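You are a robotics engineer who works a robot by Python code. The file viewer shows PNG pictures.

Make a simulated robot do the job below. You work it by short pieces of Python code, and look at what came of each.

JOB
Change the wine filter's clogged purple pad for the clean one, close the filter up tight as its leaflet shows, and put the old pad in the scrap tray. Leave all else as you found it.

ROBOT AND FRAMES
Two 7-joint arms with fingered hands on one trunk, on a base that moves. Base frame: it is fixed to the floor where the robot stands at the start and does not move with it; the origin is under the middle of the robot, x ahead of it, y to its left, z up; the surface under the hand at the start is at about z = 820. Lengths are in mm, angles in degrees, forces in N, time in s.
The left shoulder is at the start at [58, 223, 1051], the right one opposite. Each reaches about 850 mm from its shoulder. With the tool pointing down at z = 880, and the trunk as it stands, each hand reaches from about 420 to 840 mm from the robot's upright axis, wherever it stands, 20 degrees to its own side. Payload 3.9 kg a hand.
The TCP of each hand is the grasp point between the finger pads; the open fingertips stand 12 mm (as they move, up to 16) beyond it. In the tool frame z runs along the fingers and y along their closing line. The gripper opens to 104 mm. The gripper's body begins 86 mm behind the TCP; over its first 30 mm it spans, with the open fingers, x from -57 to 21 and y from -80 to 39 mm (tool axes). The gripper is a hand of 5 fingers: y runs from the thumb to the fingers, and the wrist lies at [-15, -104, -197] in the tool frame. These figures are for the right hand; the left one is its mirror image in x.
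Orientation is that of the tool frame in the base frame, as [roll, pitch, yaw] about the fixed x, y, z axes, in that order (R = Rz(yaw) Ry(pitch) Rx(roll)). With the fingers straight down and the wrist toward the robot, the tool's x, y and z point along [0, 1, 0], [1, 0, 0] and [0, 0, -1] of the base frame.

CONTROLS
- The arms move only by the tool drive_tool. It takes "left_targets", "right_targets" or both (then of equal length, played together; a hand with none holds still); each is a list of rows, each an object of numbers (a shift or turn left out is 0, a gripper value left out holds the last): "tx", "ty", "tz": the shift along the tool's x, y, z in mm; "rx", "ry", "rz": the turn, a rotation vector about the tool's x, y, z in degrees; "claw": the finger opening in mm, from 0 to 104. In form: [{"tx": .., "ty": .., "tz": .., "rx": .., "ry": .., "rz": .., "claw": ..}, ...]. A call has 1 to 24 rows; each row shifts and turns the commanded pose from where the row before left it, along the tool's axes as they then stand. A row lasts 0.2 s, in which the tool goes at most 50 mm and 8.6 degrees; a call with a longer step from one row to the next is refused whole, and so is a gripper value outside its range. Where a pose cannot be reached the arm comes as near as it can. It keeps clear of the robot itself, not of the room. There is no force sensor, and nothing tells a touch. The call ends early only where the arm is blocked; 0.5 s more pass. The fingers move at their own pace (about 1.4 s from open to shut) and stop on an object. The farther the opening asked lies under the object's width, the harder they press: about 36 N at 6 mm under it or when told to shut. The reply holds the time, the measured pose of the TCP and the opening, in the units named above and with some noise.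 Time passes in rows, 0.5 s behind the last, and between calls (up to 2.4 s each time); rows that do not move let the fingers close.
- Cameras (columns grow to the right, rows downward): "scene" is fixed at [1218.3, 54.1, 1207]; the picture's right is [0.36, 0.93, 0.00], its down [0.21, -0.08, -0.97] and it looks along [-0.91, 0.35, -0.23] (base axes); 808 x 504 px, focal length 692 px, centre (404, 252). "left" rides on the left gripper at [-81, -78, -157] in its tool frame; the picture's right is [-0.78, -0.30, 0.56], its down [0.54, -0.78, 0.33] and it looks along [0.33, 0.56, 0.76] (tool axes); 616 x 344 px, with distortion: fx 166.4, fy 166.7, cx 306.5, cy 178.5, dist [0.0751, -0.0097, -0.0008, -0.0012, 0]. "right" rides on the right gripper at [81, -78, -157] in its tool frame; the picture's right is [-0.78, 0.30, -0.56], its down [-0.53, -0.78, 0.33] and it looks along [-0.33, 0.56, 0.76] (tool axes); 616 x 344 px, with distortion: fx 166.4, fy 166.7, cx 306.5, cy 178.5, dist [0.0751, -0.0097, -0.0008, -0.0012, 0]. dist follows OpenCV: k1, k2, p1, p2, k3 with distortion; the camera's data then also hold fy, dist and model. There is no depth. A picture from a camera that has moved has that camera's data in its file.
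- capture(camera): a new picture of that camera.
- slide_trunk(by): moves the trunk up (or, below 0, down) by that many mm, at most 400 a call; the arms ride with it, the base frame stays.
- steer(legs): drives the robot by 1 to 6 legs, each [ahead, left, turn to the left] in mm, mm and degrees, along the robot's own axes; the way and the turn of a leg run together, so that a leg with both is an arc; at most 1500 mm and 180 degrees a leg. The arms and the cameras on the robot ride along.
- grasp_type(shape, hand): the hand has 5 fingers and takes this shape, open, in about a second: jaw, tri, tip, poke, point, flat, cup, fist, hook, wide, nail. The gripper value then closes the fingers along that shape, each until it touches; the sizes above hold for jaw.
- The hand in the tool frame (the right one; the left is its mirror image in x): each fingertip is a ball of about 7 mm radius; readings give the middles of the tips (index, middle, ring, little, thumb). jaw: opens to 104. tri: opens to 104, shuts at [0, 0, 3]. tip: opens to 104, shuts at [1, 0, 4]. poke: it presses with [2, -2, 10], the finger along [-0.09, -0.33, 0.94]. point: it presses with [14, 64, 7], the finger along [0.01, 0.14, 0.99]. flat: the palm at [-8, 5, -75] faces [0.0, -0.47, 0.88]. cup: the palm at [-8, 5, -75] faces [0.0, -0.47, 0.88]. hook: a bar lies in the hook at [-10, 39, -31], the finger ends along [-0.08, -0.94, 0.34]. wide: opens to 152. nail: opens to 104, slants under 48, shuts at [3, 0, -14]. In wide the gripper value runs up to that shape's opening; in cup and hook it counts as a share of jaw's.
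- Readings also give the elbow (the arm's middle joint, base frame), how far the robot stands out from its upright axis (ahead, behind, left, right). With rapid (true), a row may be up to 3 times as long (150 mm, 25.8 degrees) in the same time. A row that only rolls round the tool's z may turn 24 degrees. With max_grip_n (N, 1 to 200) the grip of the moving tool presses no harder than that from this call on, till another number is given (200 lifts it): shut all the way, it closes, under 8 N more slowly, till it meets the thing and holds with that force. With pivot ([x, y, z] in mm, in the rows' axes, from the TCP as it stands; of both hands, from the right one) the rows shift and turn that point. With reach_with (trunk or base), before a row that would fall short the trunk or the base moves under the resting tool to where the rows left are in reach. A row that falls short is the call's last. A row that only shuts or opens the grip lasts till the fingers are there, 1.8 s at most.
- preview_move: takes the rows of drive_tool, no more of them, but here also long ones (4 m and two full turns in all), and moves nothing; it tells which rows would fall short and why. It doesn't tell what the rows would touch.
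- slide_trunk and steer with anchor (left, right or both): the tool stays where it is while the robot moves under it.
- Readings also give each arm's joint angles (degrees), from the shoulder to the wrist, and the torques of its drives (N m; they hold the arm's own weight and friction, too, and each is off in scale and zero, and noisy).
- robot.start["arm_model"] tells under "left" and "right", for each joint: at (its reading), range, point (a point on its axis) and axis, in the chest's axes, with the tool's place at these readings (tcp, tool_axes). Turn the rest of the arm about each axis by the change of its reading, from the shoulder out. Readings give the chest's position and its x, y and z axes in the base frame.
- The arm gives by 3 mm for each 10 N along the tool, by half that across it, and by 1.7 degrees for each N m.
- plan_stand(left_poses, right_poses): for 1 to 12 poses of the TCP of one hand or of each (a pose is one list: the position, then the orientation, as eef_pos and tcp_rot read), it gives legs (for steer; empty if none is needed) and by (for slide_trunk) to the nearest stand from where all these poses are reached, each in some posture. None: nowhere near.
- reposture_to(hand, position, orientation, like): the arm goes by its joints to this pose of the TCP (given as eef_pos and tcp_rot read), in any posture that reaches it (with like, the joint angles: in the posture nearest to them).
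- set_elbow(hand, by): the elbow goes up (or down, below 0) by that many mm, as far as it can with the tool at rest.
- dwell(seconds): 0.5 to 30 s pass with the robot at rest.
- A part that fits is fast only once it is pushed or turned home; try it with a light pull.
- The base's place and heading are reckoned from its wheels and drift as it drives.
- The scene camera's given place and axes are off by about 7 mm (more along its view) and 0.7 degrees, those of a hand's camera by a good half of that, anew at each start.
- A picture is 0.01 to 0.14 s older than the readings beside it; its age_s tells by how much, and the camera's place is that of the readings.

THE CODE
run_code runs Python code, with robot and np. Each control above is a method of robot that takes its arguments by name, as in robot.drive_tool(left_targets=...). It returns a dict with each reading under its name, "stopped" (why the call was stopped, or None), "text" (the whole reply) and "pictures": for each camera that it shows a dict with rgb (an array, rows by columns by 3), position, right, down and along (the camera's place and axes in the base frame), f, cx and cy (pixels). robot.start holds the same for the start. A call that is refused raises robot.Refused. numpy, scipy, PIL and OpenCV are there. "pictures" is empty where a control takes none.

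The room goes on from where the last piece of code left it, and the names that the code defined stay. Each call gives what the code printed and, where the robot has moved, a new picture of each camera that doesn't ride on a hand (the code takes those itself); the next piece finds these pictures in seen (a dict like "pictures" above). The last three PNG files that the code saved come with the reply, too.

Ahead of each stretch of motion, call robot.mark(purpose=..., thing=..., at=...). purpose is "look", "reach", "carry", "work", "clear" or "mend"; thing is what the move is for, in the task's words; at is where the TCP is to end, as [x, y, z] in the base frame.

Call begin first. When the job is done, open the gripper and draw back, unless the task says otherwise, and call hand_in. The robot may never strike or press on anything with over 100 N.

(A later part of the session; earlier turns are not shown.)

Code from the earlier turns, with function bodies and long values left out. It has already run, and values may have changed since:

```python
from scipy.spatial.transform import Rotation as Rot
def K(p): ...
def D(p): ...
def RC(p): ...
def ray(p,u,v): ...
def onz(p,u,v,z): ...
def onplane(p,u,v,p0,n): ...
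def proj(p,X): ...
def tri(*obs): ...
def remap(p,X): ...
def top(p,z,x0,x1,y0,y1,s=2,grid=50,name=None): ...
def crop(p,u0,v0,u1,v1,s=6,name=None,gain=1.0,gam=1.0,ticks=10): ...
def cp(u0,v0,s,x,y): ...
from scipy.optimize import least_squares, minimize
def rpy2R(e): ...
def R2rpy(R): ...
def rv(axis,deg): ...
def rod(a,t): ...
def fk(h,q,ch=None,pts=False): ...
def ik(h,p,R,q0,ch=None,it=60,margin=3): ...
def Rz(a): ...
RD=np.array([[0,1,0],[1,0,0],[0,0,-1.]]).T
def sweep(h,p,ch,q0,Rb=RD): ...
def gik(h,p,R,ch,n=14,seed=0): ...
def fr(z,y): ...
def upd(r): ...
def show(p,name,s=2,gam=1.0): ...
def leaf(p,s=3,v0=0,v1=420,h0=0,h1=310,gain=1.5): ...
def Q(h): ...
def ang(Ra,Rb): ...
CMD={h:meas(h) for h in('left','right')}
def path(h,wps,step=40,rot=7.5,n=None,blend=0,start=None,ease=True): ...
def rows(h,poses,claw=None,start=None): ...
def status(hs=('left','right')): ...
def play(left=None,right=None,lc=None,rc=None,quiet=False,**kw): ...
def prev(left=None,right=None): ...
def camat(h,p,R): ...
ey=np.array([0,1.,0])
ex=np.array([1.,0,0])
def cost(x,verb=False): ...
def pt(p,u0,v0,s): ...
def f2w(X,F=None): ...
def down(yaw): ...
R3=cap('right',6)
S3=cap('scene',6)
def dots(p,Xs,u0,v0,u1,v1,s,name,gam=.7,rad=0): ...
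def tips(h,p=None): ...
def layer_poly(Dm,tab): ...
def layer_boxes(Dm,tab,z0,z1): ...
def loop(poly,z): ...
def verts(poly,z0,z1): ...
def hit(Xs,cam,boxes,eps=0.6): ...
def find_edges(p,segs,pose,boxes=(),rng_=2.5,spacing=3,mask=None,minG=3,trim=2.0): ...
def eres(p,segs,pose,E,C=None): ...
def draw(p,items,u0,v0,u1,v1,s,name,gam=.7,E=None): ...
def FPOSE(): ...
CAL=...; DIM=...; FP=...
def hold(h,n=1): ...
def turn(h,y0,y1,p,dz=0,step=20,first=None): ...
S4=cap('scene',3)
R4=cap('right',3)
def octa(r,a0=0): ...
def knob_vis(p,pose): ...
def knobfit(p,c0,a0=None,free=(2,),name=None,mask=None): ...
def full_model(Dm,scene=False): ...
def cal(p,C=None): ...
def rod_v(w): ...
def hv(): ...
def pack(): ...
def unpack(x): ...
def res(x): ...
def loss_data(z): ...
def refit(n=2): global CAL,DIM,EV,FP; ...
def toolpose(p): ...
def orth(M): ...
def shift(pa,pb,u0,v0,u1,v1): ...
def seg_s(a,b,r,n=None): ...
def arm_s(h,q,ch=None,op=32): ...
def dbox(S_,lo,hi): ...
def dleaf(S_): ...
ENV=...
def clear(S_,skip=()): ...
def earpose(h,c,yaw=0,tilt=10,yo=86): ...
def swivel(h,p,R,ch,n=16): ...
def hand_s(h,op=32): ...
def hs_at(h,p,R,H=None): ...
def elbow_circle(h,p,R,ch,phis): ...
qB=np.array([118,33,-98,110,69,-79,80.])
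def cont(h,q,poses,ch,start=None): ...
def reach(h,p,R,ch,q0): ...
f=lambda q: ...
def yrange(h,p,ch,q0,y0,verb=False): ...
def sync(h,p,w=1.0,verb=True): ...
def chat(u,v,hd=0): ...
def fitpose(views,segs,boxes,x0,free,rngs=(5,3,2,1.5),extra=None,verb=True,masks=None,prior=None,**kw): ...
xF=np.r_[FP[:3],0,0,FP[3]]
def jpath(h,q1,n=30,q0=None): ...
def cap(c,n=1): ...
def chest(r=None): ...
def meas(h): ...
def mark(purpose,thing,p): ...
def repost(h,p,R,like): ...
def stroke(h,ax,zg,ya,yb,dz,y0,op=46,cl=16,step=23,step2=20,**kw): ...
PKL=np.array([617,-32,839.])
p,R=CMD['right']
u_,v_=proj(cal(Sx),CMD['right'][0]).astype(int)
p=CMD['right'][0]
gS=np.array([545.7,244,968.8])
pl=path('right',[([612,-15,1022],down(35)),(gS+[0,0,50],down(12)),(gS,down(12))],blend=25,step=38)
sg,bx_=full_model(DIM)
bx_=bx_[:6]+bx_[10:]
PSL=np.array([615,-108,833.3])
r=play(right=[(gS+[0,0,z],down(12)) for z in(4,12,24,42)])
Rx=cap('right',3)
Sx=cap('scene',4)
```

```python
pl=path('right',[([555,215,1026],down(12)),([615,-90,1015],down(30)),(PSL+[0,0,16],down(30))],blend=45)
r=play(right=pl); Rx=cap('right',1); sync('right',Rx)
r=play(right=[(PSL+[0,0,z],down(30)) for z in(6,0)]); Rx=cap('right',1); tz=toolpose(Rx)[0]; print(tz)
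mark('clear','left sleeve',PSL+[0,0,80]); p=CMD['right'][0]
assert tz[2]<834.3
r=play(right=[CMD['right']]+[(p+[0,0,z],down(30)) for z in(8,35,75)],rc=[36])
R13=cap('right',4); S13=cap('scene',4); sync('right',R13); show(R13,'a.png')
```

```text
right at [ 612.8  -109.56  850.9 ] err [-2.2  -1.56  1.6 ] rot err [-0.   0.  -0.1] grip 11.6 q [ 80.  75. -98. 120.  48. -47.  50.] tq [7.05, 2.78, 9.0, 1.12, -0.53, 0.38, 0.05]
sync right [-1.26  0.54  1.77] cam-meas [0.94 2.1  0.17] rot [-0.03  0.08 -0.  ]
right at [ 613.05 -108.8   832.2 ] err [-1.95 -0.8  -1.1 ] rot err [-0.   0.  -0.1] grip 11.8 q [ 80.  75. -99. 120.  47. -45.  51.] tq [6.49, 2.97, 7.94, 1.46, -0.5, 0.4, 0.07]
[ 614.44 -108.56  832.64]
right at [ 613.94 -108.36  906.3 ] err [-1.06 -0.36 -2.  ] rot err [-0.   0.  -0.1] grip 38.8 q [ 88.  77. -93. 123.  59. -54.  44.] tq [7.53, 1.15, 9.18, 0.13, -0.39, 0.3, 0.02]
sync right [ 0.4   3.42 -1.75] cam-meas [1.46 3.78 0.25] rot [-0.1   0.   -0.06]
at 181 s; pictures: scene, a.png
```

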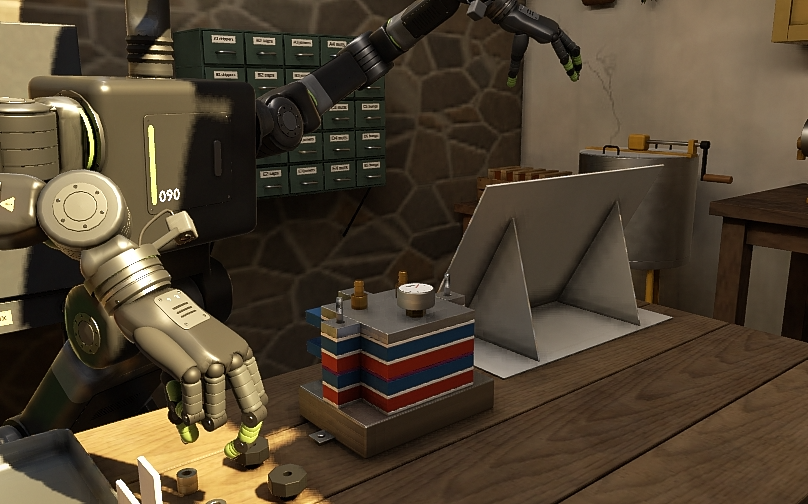

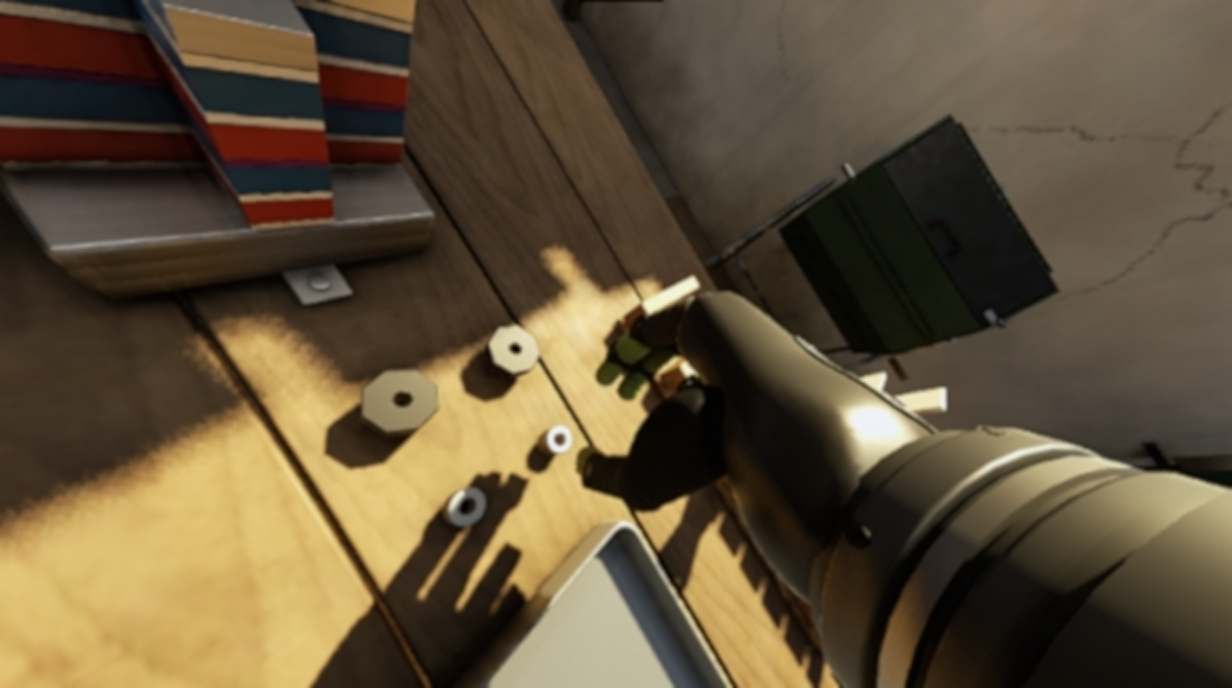

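```python
def sync(h,p,w=.7,verb=True,rot=True):
    x=(toolpose(p)[0]+meas(h)[0]+BIAS[h])/2; Rm=Rot.from_matrix([toolpose(p)[1],meas(h)[1]]).mean().as_matrix()
    if verb: print('sync',h,x-CMD[h][0],'cam-meas',toolpose(p)[0]-meas(h)[0],'rot',ang(CMD[h][1],Rm))
    CMD[h]=(CMD[h][0]+w*(x-CMD[h][0]),rod_v(np.radians(ang(CMD[h][1],Rm))*(.5 if rot else 0))@CMD[h][1])
BIAS=dict(right=np.array([.4,1.3,.2]),left=np.zeros(3))
CMD['right']=(CMD['right'][0]-[.4,1.7,0],CMD['right'][1])
YO=85.7; TILT=8
CE=np.array([FP[0],FP[1],915.8])
def ears(c,yaw=0): return {h:earpose(h,c,yaw,TILT,YO) for h in('left','right')}
ch=chest(); print(ch[0],Q('left'),meas('left')[0])
for dz in(0,40,80,120,160):
    p,R=ears(CE+[0,0,dz])['left']; q=reach('left',p,R,ch,qB); print(dz,f(q),round(dleaf(arm_s('left',q,ch,50)[0]),1),fk('left',q,ch,True)[2][3].round())
def jpath(h,q1,n=30,q0=None):
    q0=Q(h) if q0 is None else q0; o=[]; oth='left' if h=='right' else 'right'; So=arm_s(oth,Q(oth))[0]
    for t in np.linspace(0,1,n):
        q=q0+(q1-q0)*t; S_,k=arm_s(h,q); d=dict(leaf=dleaf(S_),filt=dbox(S_,[440,60,820],[616,263,1000]),table=dbox(S_,[350,-480,700],[940,900,856]),other=(np.linalg.norm(S_[:,None,:3]-So[None,:,:3],axis=2)-S_[:,None,3]-So[None,:,3]).min())
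        o.append((fk(h,q)[0],d))
    return {k:round(min(d[k] for p,d in o)) for k in o[0][1]},np.array([p for p,d in o])[::n//6].round().tolist()
qH=np.array([118,30,-118,108,65,-50,80.])
for p_ in([520,245,1140],[480,240,1140],[450,250,1150]):
    R=ears(CE)['left'][1]
    for q0 in(qB,qH):
        q1=reach('left',np.array(p_,float),R,ch,q0); print(p_,f(q1),fk('left',q1,ch,True)[2][3].round(),jpath('left',q1))
```

```text
[  94.16   37.21 1150.  ] [ 16.2 110.6  15.5  96.2  77.9 -82.9  13.6] [ 293.58  716.65 1230.2 ]
0 [99, 39, -105, 113, 58, -54, 72] 14.3 [ 258.  523. 1171.]
40 [103, 39, -102, 113, 64, -57, 69] 15.1 [ 253.  524. 1190.]
80 [107, 40, -99, 113, 70, -60, 66] 17.7 [ 249.  523. 1207.]
120 [110, 40, -96, 112, 76, -63, 63] 31.8 [ 246.  521. 1225.]
160 [114, 39, -93, 109, 82, -67, 60] 46.2 [ 243.  517. 1241.]
[520, 245, 1140] [120, 40, -88, 109, 90, -73, 58] [ 228.  516. 1269.] ({'leaf': 14, 'filt': 129, 'table': 225, 'other': 293}, [[295.0, 715.0, 1231.0], [311.0, 703.0, 1152.0], [378.0, 641.0, 1102.0], [457.0, 541.0, 1095.0], [510.0, 420.0, 1117.0], [526.0, 307.0, 1137.0]])
[520, 245, 1140] [136, 38, -108, 109, 99, -60, 57] [ 199.  499. 1327.] ({'leaf': 18, 'filt': 129, 'table': 229, 'other': 293}, [[295.0, 715.0, 1231.0], [318.0, 699.0, 1147.0], [397.0, 626.0, 1101.0], [479.0, 509.0, 1105.0], [524.0, 379.0, 1130.0], [528.0, 279.0, 1142.0]])
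[480, 240, 1140] [122, 43, -87, 117, 91, -75, 63] [ 208.  527. 1272.] ({'leaf': 35, 'filt': 129, 'table': 237, 'other': 285}, [[295.0, 715.0, 1231.0], [311.0, 696.0, 1157.0], [373.0, 630.0, 1112.0], [444.0, 527.0, 1108.0], [487.0, 407.0, 1128.0], [493.0, 298.0, 1143.0]])
[480, 240, 1140] [139, 42, -107, 117, 99, -62, 62] [ 176.  510. 1328.] ({'leaf': 38, 'filt': 129, 'table': 241, 'other': 285}, [[295.0, 715.0, 1231.0], [317.0, 693.0, 1153.0], [391.0, 616.0, 1113.0], [465.0, 498.0, 1118.0], [500.0, 370.0, 1141.0], [495.0, 272.0, 1149.0]])
[450, 250, 1150] [124, 48, -85, 121, 94, -77, 63] [ 184.  538. 1272.] ({'leaf': 58, 'filt': 139, 'table': 250, 'other': 299}, [[295.0, 715.0, 1231.0], [308.0, 691.0, 1163.0], [366.0, 625.0, 1123.0], [429.0, 524.0, 1121.0], [466.0, 408.0, 1140.0], [466.0, 305.0, 1154.0]])
[450, 250, 1150] [142, 46, -106, 121, 101, -64, 61] [ 149.  522. 1326.] ({'leaf': 58, 'filt': 139, 'table': 253, 'other': 299}, [[295.0, 715.0, 1231.0], [314.0, 690.0, 1160.0], [382.0, 613.0, 1124.0], [449.0, 498.0, 1131.0], [478.0, 374.0, 1153.0], [469.0, 281.0, 1159.0]])
at 181 s; pictures: none, as the robot has not moved
```

```python
mark('reach','upper plates, left ear',ears(CE)['left'][0])
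upd(robot.grasp_type(shape='tri',hand='left'))
R=ears(CE)['left'][1]; p_=np.array([440,240,1175.]); q1=reach('left',p_,R,chest(),(qH+qB)/2); print(f(q1),jpath('left',q1))
try:
    r=repost('left',p_,R,q1); print(r['t'],r['left_elbow'],r['left_fingertips'])
    L14=cap('left',4); sync('left',L14); show(L14,'a.png',gam=.8)
except robot.Refused as e: print('refused',e)
```

```text
[135, 46, -93, 120, 101, -73, 63] ({'leaf': 75, 'filt': 164, 'table': 262, 'other': 297}, [[295.0, 715.0, 1231.0], [311.0, 688.0, 1165.0], [373.0, 616.0, 1132.0], [436.0, 507.0, 1141.0], [467.0, 387.0, 1167.0], [459.0, 286.0, 1181.0]])
left at [ 440.36  239.75 1175.6 ] err [ 0.36 -0.25  0.6 ] rot err [ 0.1  -0.1   0.01] grip 101.9 q [132.  46. -89. 120. 100. -76.  63.] tq [11.18, -3.08, 6.1, -3.71, -0.42, 0.34, -0.01]
186.9 [-0.5, 553.5, 1298.2] [[-7.4, 58.1, 4.2], [8.9, 58.7, 4.4], [25.1, -6.7, -55.0], [35.4, -8.6, -62.9], [0.3, -60.3, 2.0]]
sync left [-0.38 -0.4   0.4 ] cam-meas [-1.49 -0.3  -0.39] rot [ 0.03 -0.02  0.02]
at 187 s; pictures: scene, a.png
```

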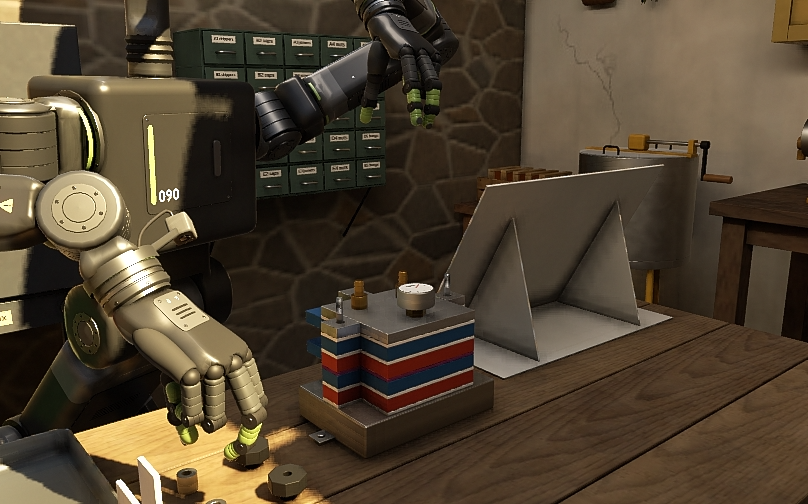

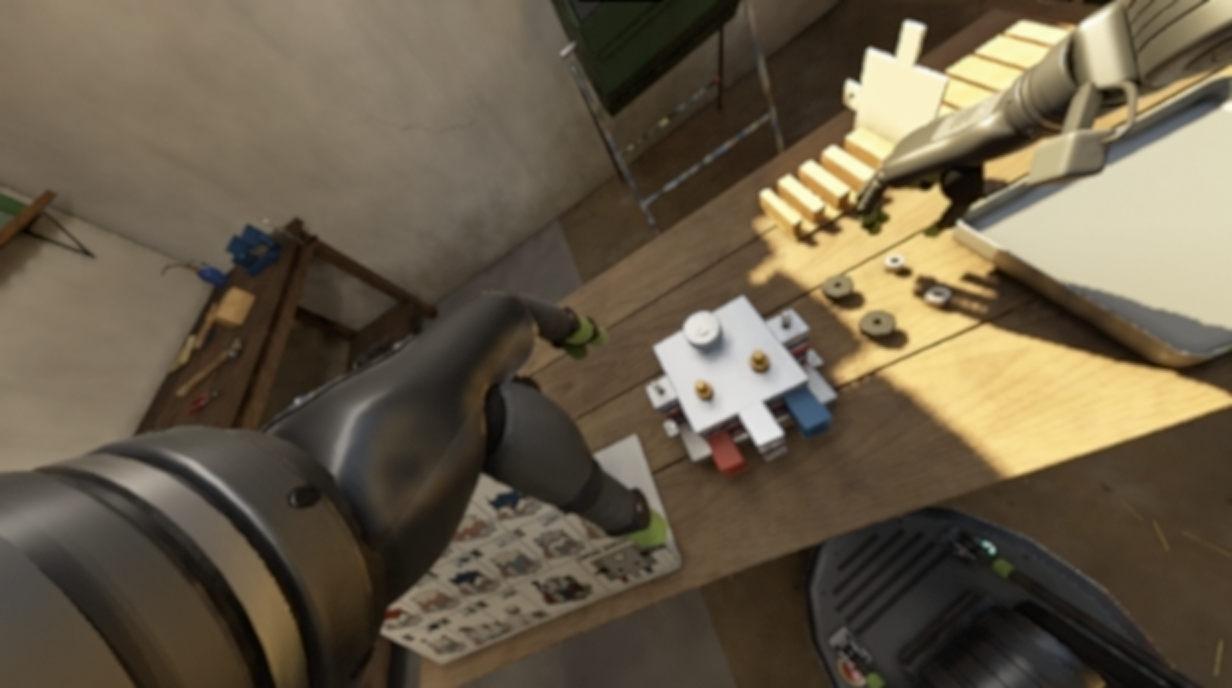

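```python
TILT=9
PARK=np.array([765,100,831.8]); PYAW=35
seq=[(CE+[0,0,110],0),(CE+[0,0,60],0),(CE,0),(CE+[0,0,50],0),(CE+[0,0,98],0)]+[(np.r_[CE[:2]+(PARK-CE)[:2]*t,CE[2]+98],PYAW*t) for t in(.25,.5,.75,1)]+[(PARK+[0,0,z],PYAW) for z in(120,60,0)]
prev(left=[ears(c,y)['left'] for c,y in seq],right=[ears(c,y)['right'] for c,y in seq])
for h in('left','right'):
    q=Q(h); st_=fk(h,q)
    for c,y in seq:
        q=cont(h,q,path(h,[ears(c,y)[h]],start=fk(h,q)),chest()); d=clear(arm_s(h,q,None,34)[0],skip=('stack',) if c[0]<560 else ())
        print(h,c.round(),round(y),f(q),fk(h,q,None,True)[2][3].round(),{k:round(v) for k,v in d.items() if v<45})
x,Es=fitpose([L14],sg,bx_,xF,(0,1,5),rngs=(4,3,2)); print(x-xF)
```

```text
every row is in reach
left fingertips at the last pose, as now bent (base frame): [[670.0, 426.0, 830.0], [657.0, 437.0, 826.0], [598.0, 399.0, 882.0], [588.0, 405.0, 887.0], [593.0, 336.0, 829.0]]
right fingertips at the last pose, as now bent (base frame): [[773.0, 305.0, 828.0], [787.0, 293.0, 825.0], [788.0, 252.0, 881.0], [796.0, 244.0, 886.0], [750.0, 257.0, 829.0]]
left [ 546.  162. 1026.] 0 [113, 40, -101, 112, 77, -58, 64] [ 240.  519. 1235.] {'rodL': 35, 'leaf': 30}
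left [546. 162. 976.] 0 [108, 40, -104, 113, 69, -55, 68] [ 247.  521. 1212.] {'rodL': 11, 'leaf': 14}
left [546. 162. 916.] 0 [101, 39, -108, 113, 58, -51, 73] [ 255.  521. 1181.] {'rodL': 1, 'leaf': 12}
left [546. 162. 966.] 0 [107, 40, -105, 113, 67, -54, 69] [ 248.  521. 1208.] {'rodL': 11, 'leaf': 14}
left [ 546.  162. 1014.] 0 [112, 40, -102, 112, 75, -57, 65] [ 241.  519. 1231.] {'rodL': 25, 'leaf': 23}
left [ 601.  146. 1014.] 9 [112, 31, -103, 105, 72, -61, 75] [ 279.  487. 1237.] {'rodL': 24}
left [ 655.  131. 1014.] 18 [111, 22, -103, 95, 71, -64, 82] [ 314.  448. 1240.] {}
left [ 710.  115. 1014.] 26 [110, 12, -103, 82, 71, -68, 87] [ 345.  400. 1238.] {}
left [ 765.  100. 1014.] 35 [108, 1, -103, 65, 73, -71, 89] [ 371.  340. 1228.] {}
left [765. 100. 952.] 35 [103, 1, -107, 66, 68, -67, 94] [ 377.  341. 1198.] {}
left [765. 100. 892.] 35 [97, 0, -110, 64, 63, -63, 97] [ 381.  336. 1166.] {}
left [765. 100. 832.] 35 [91, -2, -113, 60, 59, -59, 100] [ 384.  327. 1130.] {'rodL': 38, 'stack': 27}
right [ 546.  162. 1026.] 0 [100, 38, -82, 127, 63, -99, 106] [ 514. -261. 1180.] {'rodR': 35}
right [546. 162. 976.] 0 [94, 38, -87, 128, 55, -96, 108] [ 515. -263. 1154.] {'rodR': 11}
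right [546. 162. 916.] 0 [88, 38, -93, 128, 45, -92, 111] [ 514. -263. 1122.] {'rodR': 1}
right [546. 162. 966.] 0 [93, 38, -88, 128, 53, -95, 109] [ 515. -263. 1149.] {'rodR': 11}
right [ 546.  162. 1014.] 0 [98, 38, -83, 127, 61, -98, 106] [ 515. -262. 1174.] {'rodR': 25}
right [ 601.  146. 1014.] 9 [97, 45, -83, 117, 61, -84, 85] [ 502. -299. 1165.] {'rodR': 42}
right [ 655.  131. 1014.] 18 [95, 47, -82, 103, 66, -72, 63] [ 498. -309. 1160.] {}
right [ 710.  115. 1014.] 26 [94, 44, -81, 85, 76, -64, 38] [ 504. -294. 1156.] {}
right [ 765.  100. 1014.] 35 [93, 36, -78, 60, 87, -63, 9] [ 519. -250. 1153.] {}
right [765. 100. 952.] 35 [88, 36, -79, 61, 86, -56, 9] [ 517. -254. 1125.] {}
right [765. 100. 892.] 35 [82, 36, -80, 60, 85, -50, 8] [ 514. -252. 1097.] {}
right [765. 100. 832.] 35 [76, 34, -81, 55, 85, -45, 4] [ 511. -242. 1070.] {'rack': 30}
fit [545.51 161.6  822.07   0.     0.     0.01] n [106] med [0.2] sd [0.24 0.28 0.21]
[-0.42 -0.27  0.    0.    0.    0.09]
at 187 s; pictures: scene
```

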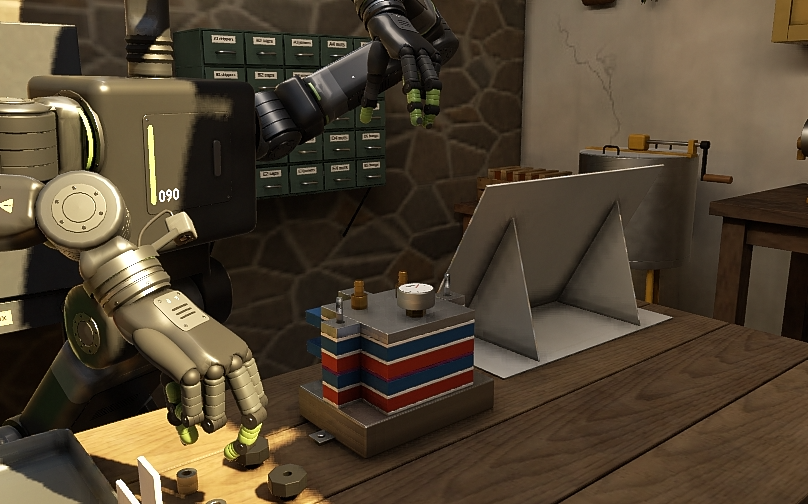

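```python
p3,R3_=toolpose(R4)
X=[p3+R3_@[x,y,z] for x in(14,) for y in(-4,0,4) for z in(-66,-56,-46)]+[p3+R3_@[-8,5,-75]]
dots(S4,X,285,190,395,310,8,'a.png',gam=.55)
p3,R3_=toolpose(R3)
X=[p3+R3_@[x,y,z] for x in(14,) for y in(-4,0,4) for z in(-66,-56,-46)]+[p3+R3_@[-8,5,-75]]
dots(S3,X,285,155,395,275,8,'b.png',gam=.55)
```

```text
at 187 s; pictures: a.png, b.png
```

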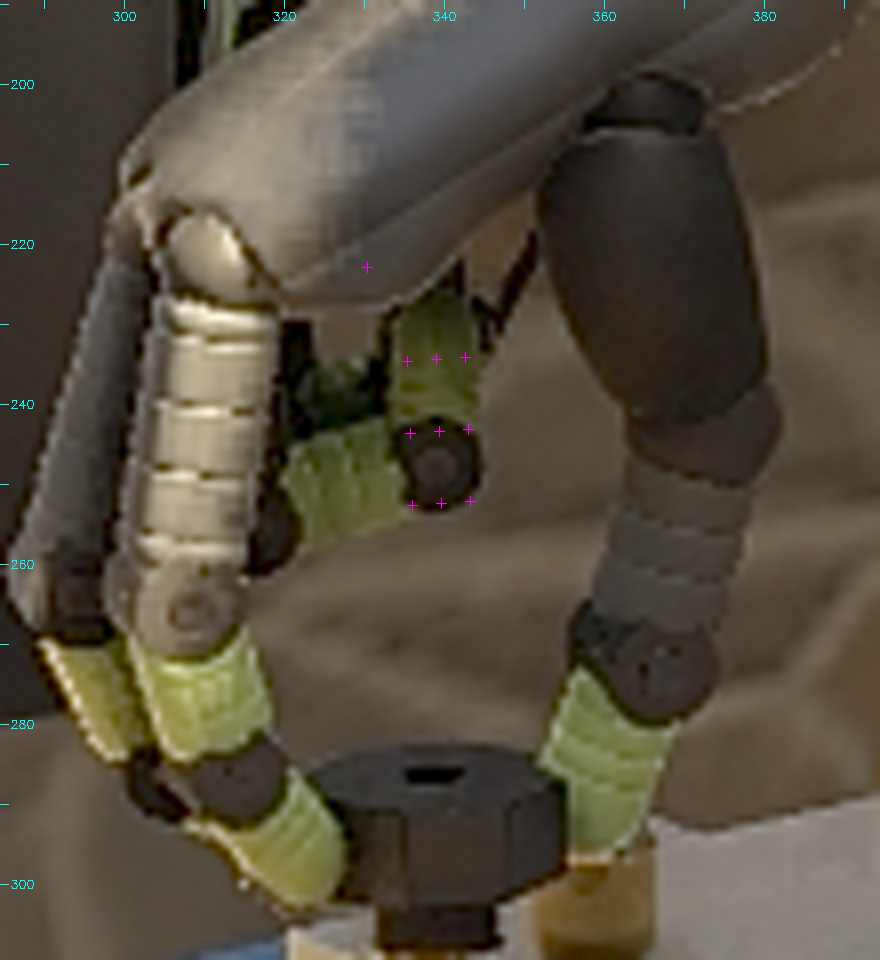

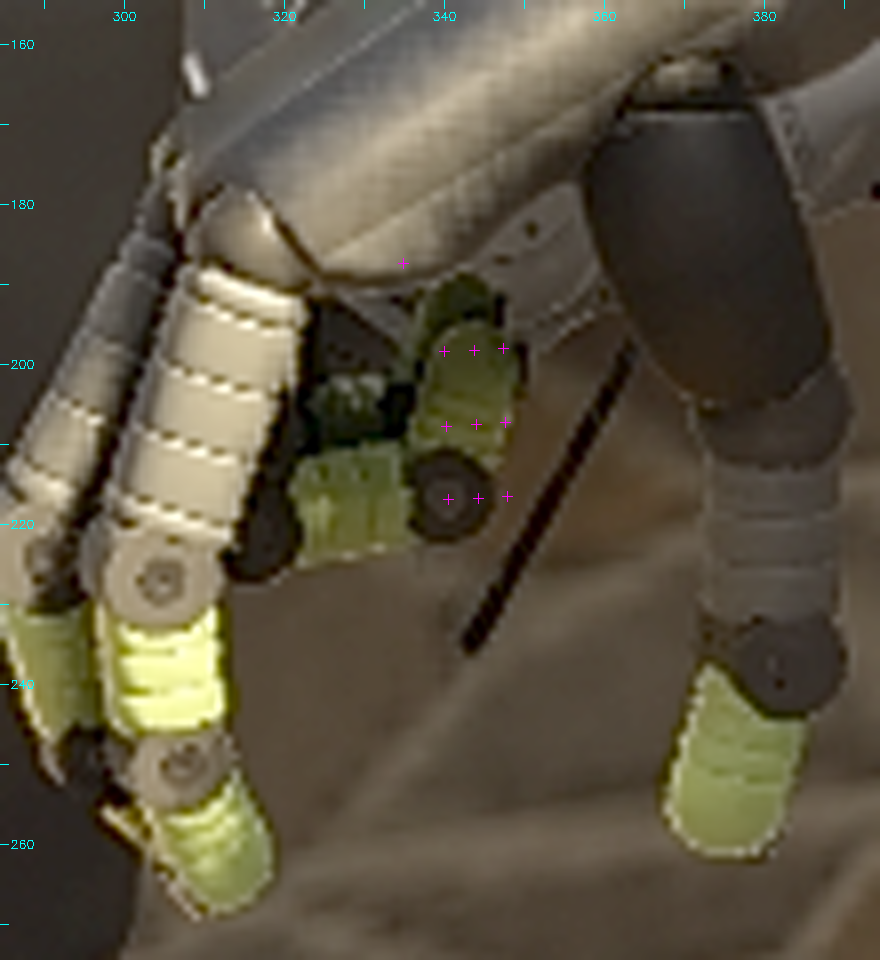

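```python
def earpose(h,c,yaw=0,tilt=9,yo=85.7):
    s=1 if h=='left' else -1; Rr=Rz(yaw+1e-9)
    return np.array(c,float)+Rr@[0,s*yo,0],Rr@rv(ey,-2)@rv(ex,-s*tilt+1e-9)@RD
CE=np.array([FP[0],FP[1],916.5]); E0=ears(CE); print(E0['left'][1])
hl=E0['left'][0]+[0,1,54]; hr=E0['right'][0]+[0,-2,54]
pr_=path('right',[([600,-70,1000],down(20)),(hr+[0,-8,40],E0['right'][1]),(hr,E0['right'][1])],blend=25,step=32)
pl_=path('left',[([530,232,1075],E0['left'][1]),(hl+[0,-2,40],E0['left'][1]),(hl,E0['left'][1])],blend=20,step=32)
n=max(len(pr_),len(pl_))
pr_=path('right',[([600,-70,1000],down(20)),(hr+[0,-8,40],E0['right'][1]),(hr,E0['right'][1])],blend=25,step=32,n=n)
pl_=path('left',[([530,232,1075],E0['left'][1]),(hl+[0,-2,40],E0['left'][1]),(hl,E0['left'][1])],blend=20,step=32,n=n)
def mind(A,B): return (np.linalg.norm(A[:,None,:3]-B[None,:,:3],axis=2)-A[:,None,3]-B[None,:,3]).min()
for a_,b_ in zip(pl_,pr_):
    A=hs_at('left',*a_);B=hs_at('right',*b_); print(a_[0],b_[0],round(dleaf(A)),round(mind(A,B)),round(dbox(B,[440,64,820],[616,260,956])),round(dbox(B,*ENV['rodR'])))
```

```text
[[ 0.01  1.    0.03]
 [ 0.99  0.   -0.16]
 [-0.16  0.03 -0.99]]
[ 448.71  238.95 1165.31] [ 612.73 -100.79  920.68] 118 278 127 159
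[ 466.66  237.42 1145.37] [608.19 -89.82 948.96] 103 251 121 157
[ 484.61  235.88 1125.42] [603.65 -78.84 977.23] 87 233 115 148
[ 502.56  234.35 1105.48] [595.9  -59.64 998.72] 70 186 105 130
[ 520.36  232.93 1085.4 ] [ 584.74  -31.55 1002.96] 59 141 84 104
[ 532.96  235.07 1061.95] [ 573.45   -3.13 1005.16] 46 100 64 77
[ 539.51  240.7  1036.51] [ 562.16   25.3  1007.35] 36 65 50 49
[ 544.71  245.69 1010.65] [ 551.01   53.72 1007.87] 22 35 41 29
[545.94 247.9  983.92] [545.94  71.16 985.53] 15 19 17 19
[545.94 248.57 970.5 ] [545.94  74.17 970.5 ] 13 17 2 19
at 187 s; pictures: none, as the robot has not moved
```

```python
mark('reach','upper plates',CE)
r=play(left=pl_,right=pr_,lc=48,rc=48,max_grip_n=30); print(r['left_fingertips'],r['right_fingertips'],r['left_elbow'])
L15=cap('left',4);R15=cap('right',4);S15=cap('scene',4); sync('left',L15);sync('right',R15)
show(L15,'a.png',gam=.75);show(R15,'b.png',gam=.75); crop(S15,280,130,540,400,4,'c.png',gam=.6)
```

```text
left at [546.37 249.14 971.1 ] err [0.44 0.57 0.6 ] rot err [-0.01  0.02  0.01] grip 47.3 q [ 108.   40. -105.  115.   65.  -54.   71.] tq [14.49, -1.4, 7.74, -1.55, -0.43, 0.33, 0.08]
right at [544.63  73.5  970.  ] err [-1.3  -0.67 -0.5 ] rot err [ 0.11  0.03 -0.11] grip 47.7 q [ 95.  40. -89. 131.  52. -96. 110.] tq [10.18, -0.3, 8.09, -0.18, -0.85, -0.13, 0.13]
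[[-9.1, 31.2, 4.2], [9.0, 30.5, 3.8], [25.1, -6.7, -55.0], [36.8, -8.1, -60.9], [-0.5, -32.2, 3.3]] [[9.2, 30.7, 3.6], [-8.3, 30.9, 4.4], [-24.9, -6.6, -55.3], [-35.7, -9.0, -61.5], [0.7, -30.7, 1.7]] [72.4, 578.0, 1212.4]
sync left [0.07 1.   0.57] cam-meas [-0.72  0.87 -0.06] rot [0.09 0.08 0.  ]
sync right [-0.69 -0.19 -0.77] cam-meas [ 0.82 -0.34 -0.74] rot [ 0.1   0.05 -0.09]
at 190 s; pictures: scene, a.png, b.png, c.png
```

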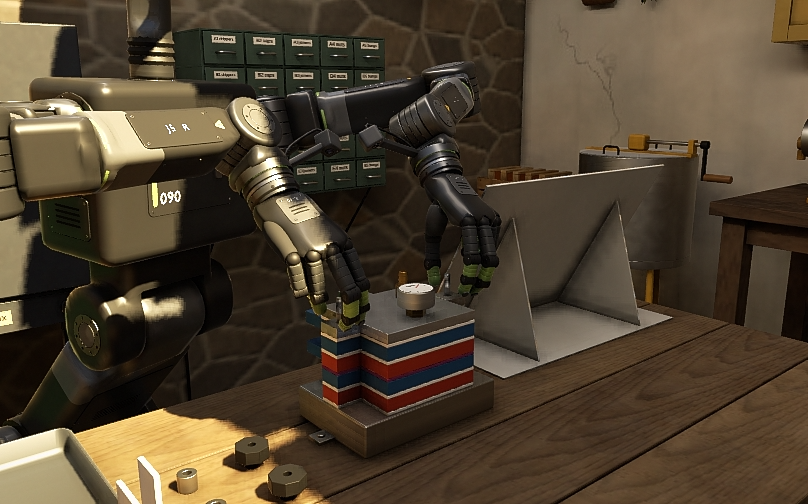

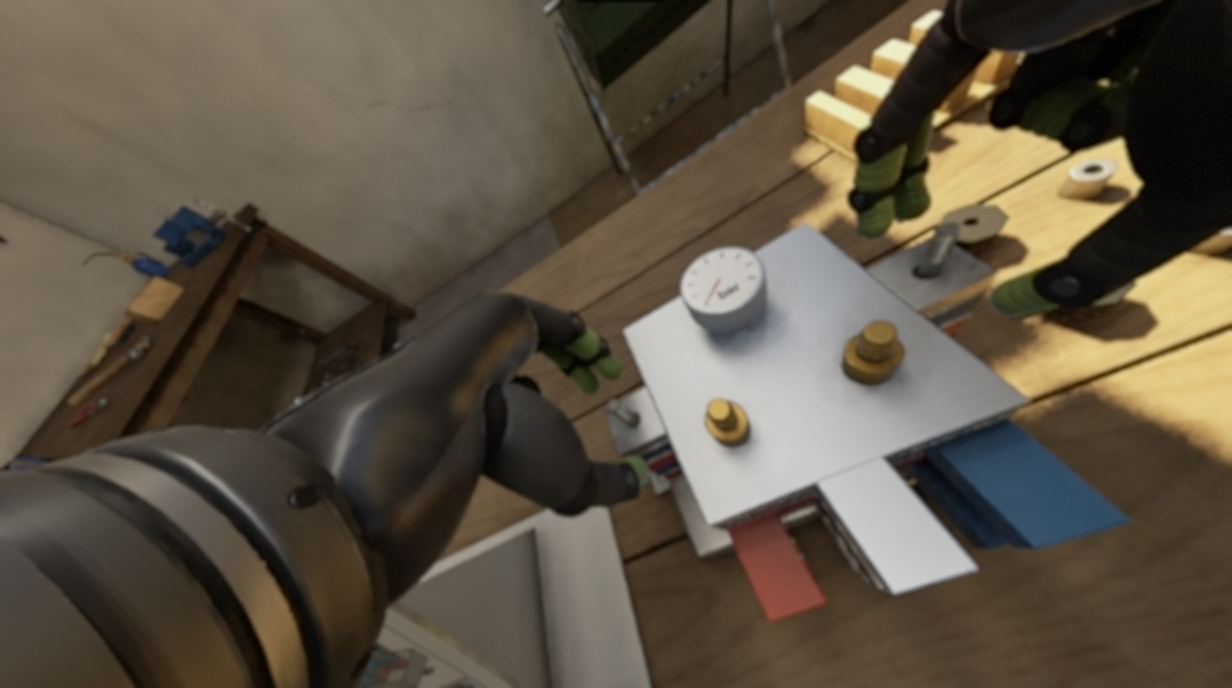

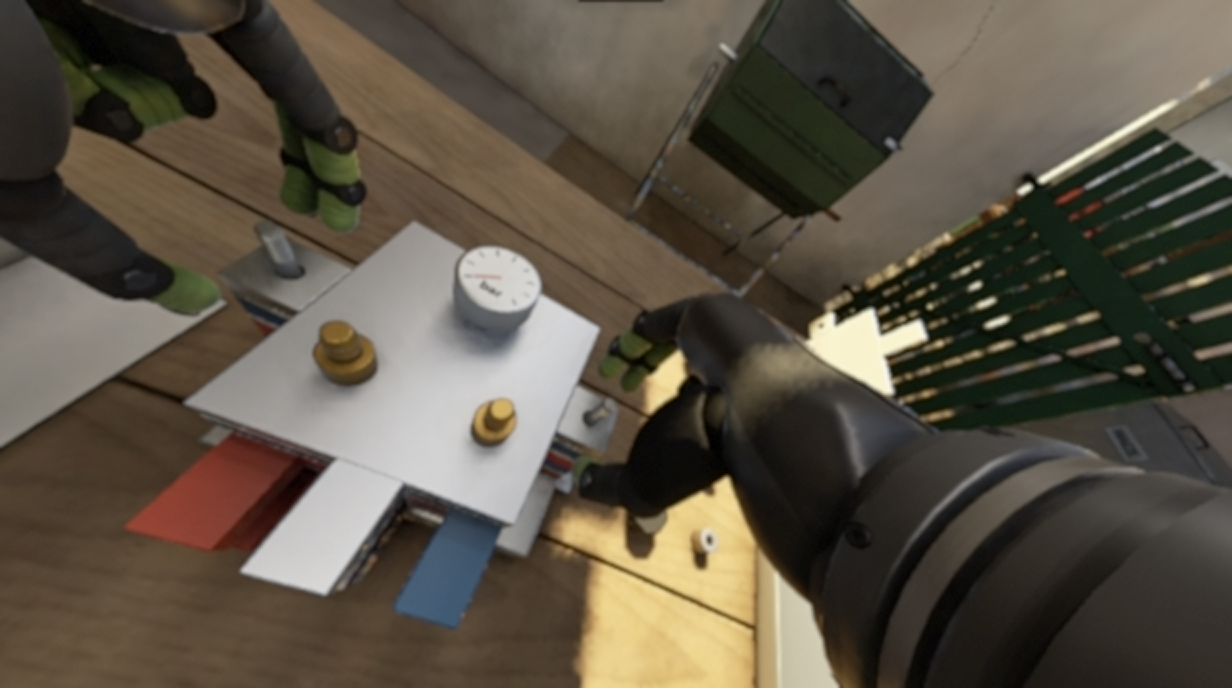

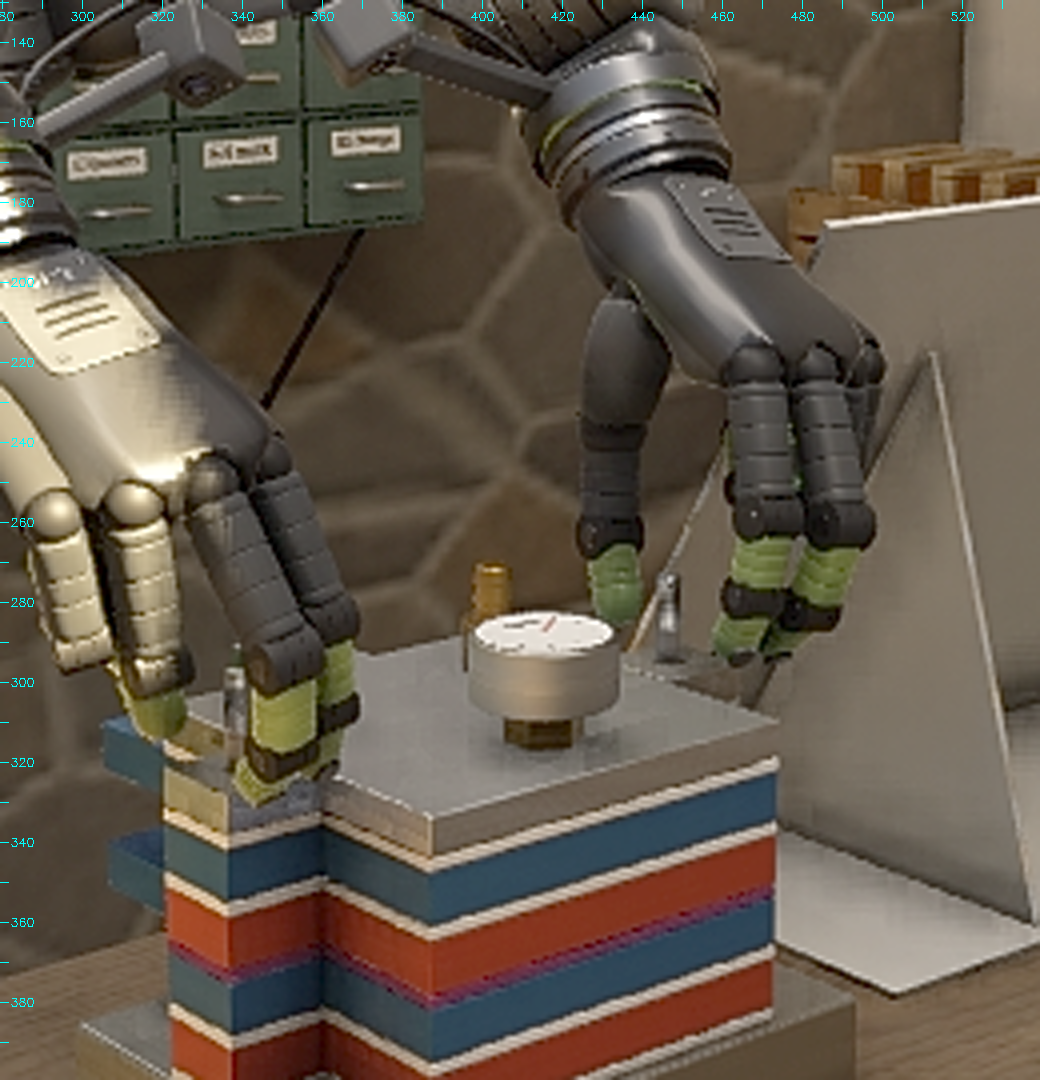

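```python
def camfit(p,segs,pose,boxes,prior=(2,2,2,.4,.4,.4),rngs=(4,2.5,1.5,1.5),mask=None):
    CAL[id(p)]=np.zeros(6)
    for rg in rngs:
        E=find_edges(p,segs,pose,boxes,rng_=rg,mask=mask)
        def f_(y):
            C=dict(CAL);C[id(p)]=y; return np.r_[eres(p,segs,pose,E,C),.4*y/np.array(prior)]
        s=least_squares(f_,CAL[id(p)],loss='cauchy',f_scale=.45); CAL[id(p)]=s.x
    print(p['cam'],'camfit',s.x,len(E[0]),'med',np.median(np.abs(s.fun)).round(2)); return E
def truetool(p):
    """tool pose from the registered camera and the calibrated mount"""
    pc=cal(p); x=CAL[p['cam']]; M=rod_v(np.radians(x[3:])).T@RC(pc); q=dict(p); q['position']=pc['position']-M.T@x[:3]; q['right'],q['down'],q['along']=M; return toolpose(q)
sg,bx_=full_model(DIM); bx_=bx_[:6]+bx_[10:]+[([-5,y-5,0],[5,y+5,163]) for y in(-82,82)]
for p in(L15,R15):
    E=camfit(p,sg,FPOSE(),bx_); t=truetool(p); print(t[0],t[0]-CMD[p['cam']][0],ang(CMD[p['cam']][1],t[1]))
TT={p['cam']:truetool(p) for p in(L15,R15)}
X=[x for h in TT for x in tips(h,TT[h])[[0,1,4]]]; print(np.array(X)-FP[:3])
dots(L15,X,270,70,540,260,5,'a.png',rad=7); dots(R15,X,70,70,340,260,5,'b.png',rad=7); dots(S15,X,300,250,500,340,7,'c.png',rad=7,gam=.55)
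```

```text
left camfit [ 0.38  0.5   0.14  0.03 -0.08 -0.18] 282 med 0.11
[545.11 249.84 970.44] [-0.87  0.57 -0.45] [ 0.19  0.2  -0.18]
right camfit [-1.17  0.25  1.26 -0.04  0.09 -0.11] 300 med 0.11
[545.67  74.17 967.53] [ 0.22  0.13 -2.43] [ 0.18  0.05 -0.04]
[[ 30.42  78.24 146.56]
 [ 29.85  96.19 144.18]
 [-32.91  87.08 144.2 ]
 [ 30.51 -78.1  144.41]
 [ 30.8  -95.24 140.83]
 [-30.89 -86.69 142.86]]
at 190 s; pictures: a.png, b.png, c.png
```

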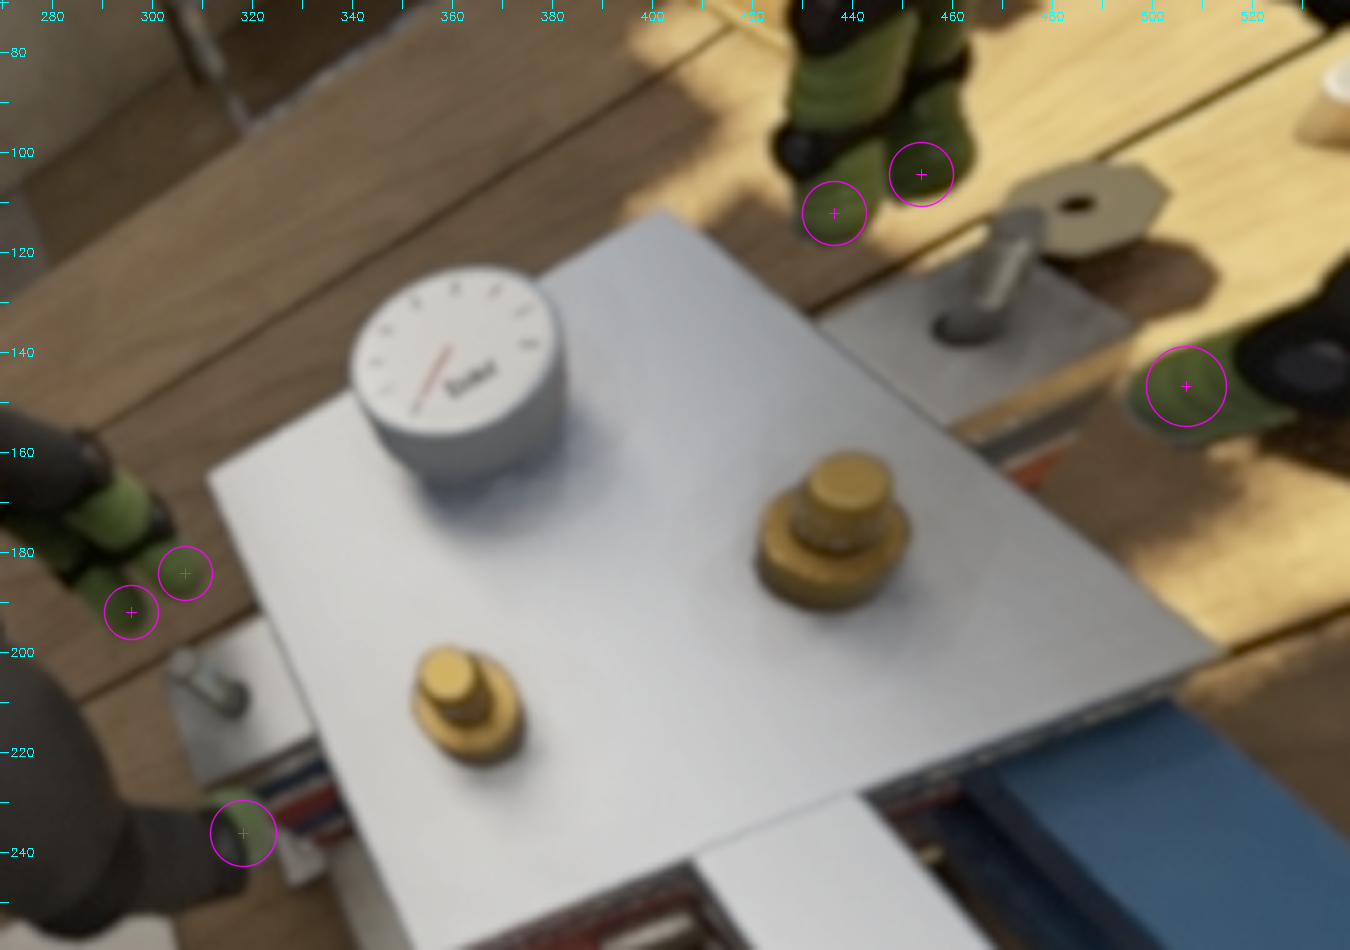

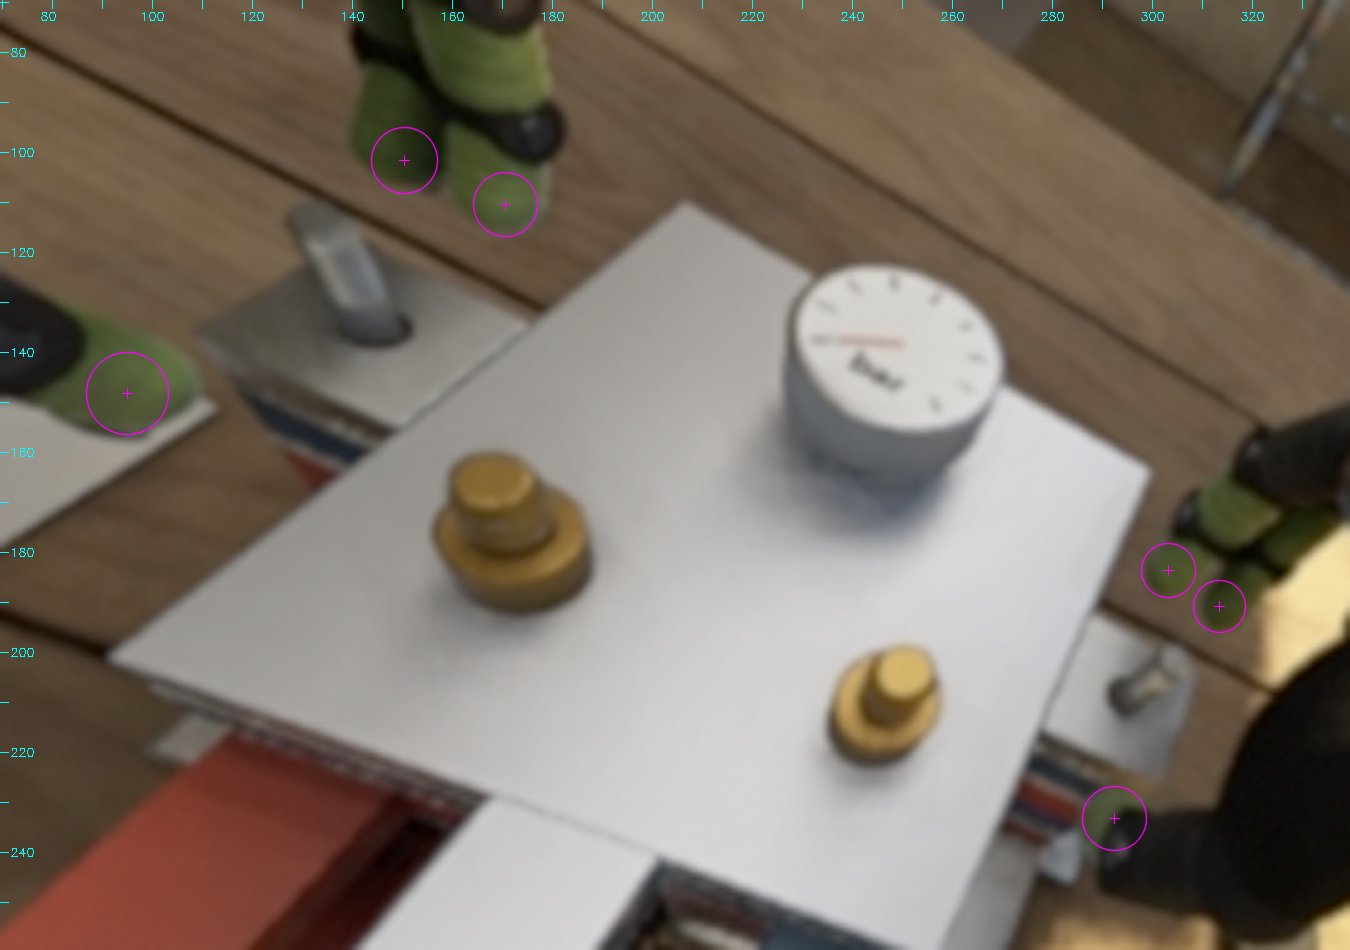

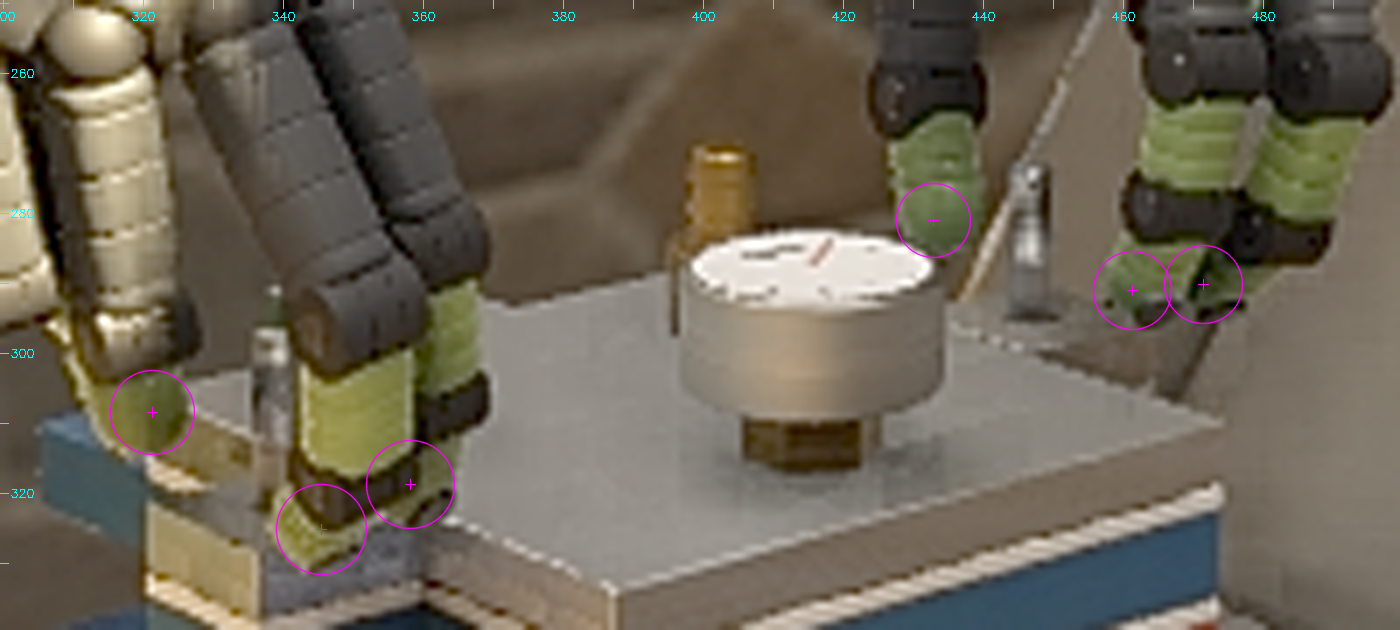

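```python
CMD['right']=(TT['right'][0]+[0,0,.7],CMD['right'][1]); CMD['left']=(TT['left'][0]+[0,0,.5],CMD['left'][1])
r=play(left=path('left',[E0['left']],step=14,n=5),right=path('right',[E0['right']],step=14,n=5)); print(r['left_fingertips'],r['right_fingertips'],r['left_elbow'])
L16=cap('left',4);R16=cap('right',4);S16=cap('scene',4)
xT,_=fitpose([S16],sg[:16],bx_,xF,(2,),rngs=(2,1.5)); print('lid rise',xT[2]-FP[2])
for p in(L16,R16):
    E=camfit(p,sg,FPOSE(),bx_); t=truetool(p); print(t[0],t[0]-CMD[p['cam']][0],ang(CMD[p['cam']][1],t[1]))
TT={p['cam']:truetool(p) for p in(L16,R16)}
X=[x for h in TT for x in tips(h,TT[h])[[0,1,4]]]; print(np.array(X)-FP[:3])
show(L16,'a.png',gam=.7);show(R16,'b.png',gam=.7); dots(S16,X,300,290,400,390,9,'c.png',rad=7,gam=.55)
```

```text
left at [547.3 246.2 916. ] err [ 1.36 -1.37 -0.5 ] rot err [-0.    0.12 -0.  ] grip 47.3 q [ 101.   39. -107.  114.   55.  -52.   75.] tq [14.48, -1.12, 7.87, -1.24, -0.4, 0.35, 0.0]
right at [544.09  75.36 920.1 ] err [-1.84 -0.81  3.6 ] rot err [0.1  0.12 0.  ] grip 47.7 q [ 89.  39. -93. 130.  44. -93. 112.] tq [10.02, 1.1, 7.76, 0.97, -0.98, -0.12, 0.09]
[[-9.1, 31.2, 4.2], [9.0, 30.5, 3.8], [25.1, -6.7, -55.0], [36.8, -8.1, -60.9], [-0.5, -32.2, 3.3]] [[9.2, 30.7, 3.6], [-8.3, 30.9, 4.4], [-24.9, -6.6, -55.3], [-35.7, -9.0, -61.5], [0.7, -30.7, 1.7]] [81.0, 576.2, 1175.5]
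fit [545.94 161.87 822.62   0.     0.    -0.08] n [64] med [0.32] sd [0.16]
lid rise 0.5474912943417394
left camfit [-0.81  1.39  0.43  0.01 -0.13 -0.11] 352 med 0.19
[546.4  246.15 915.62] [ 0.46 -1.42 -0.88] [ 0.07  0.28 -0.16]
right camfit [-1.08 -0.97  1.47 -0.06 -0.    0.05] 356 med 0.2
[545.11  76.62 918.64] [-0.83  0.45  2.14] [ 0.04  0.13 -0.1 ]
[[ 31.7   74.55  91.75]
 [ 31.13  92.49  89.31]
 [-31.63  83.36  89.4 ]
 [ 29.94 -75.66  95.45]
 [ 30.22 -92.81  91.92]
 [-31.46 -84.24  93.99]]
at 191 s; pictures: scene, a.png, b.png, c.png
```

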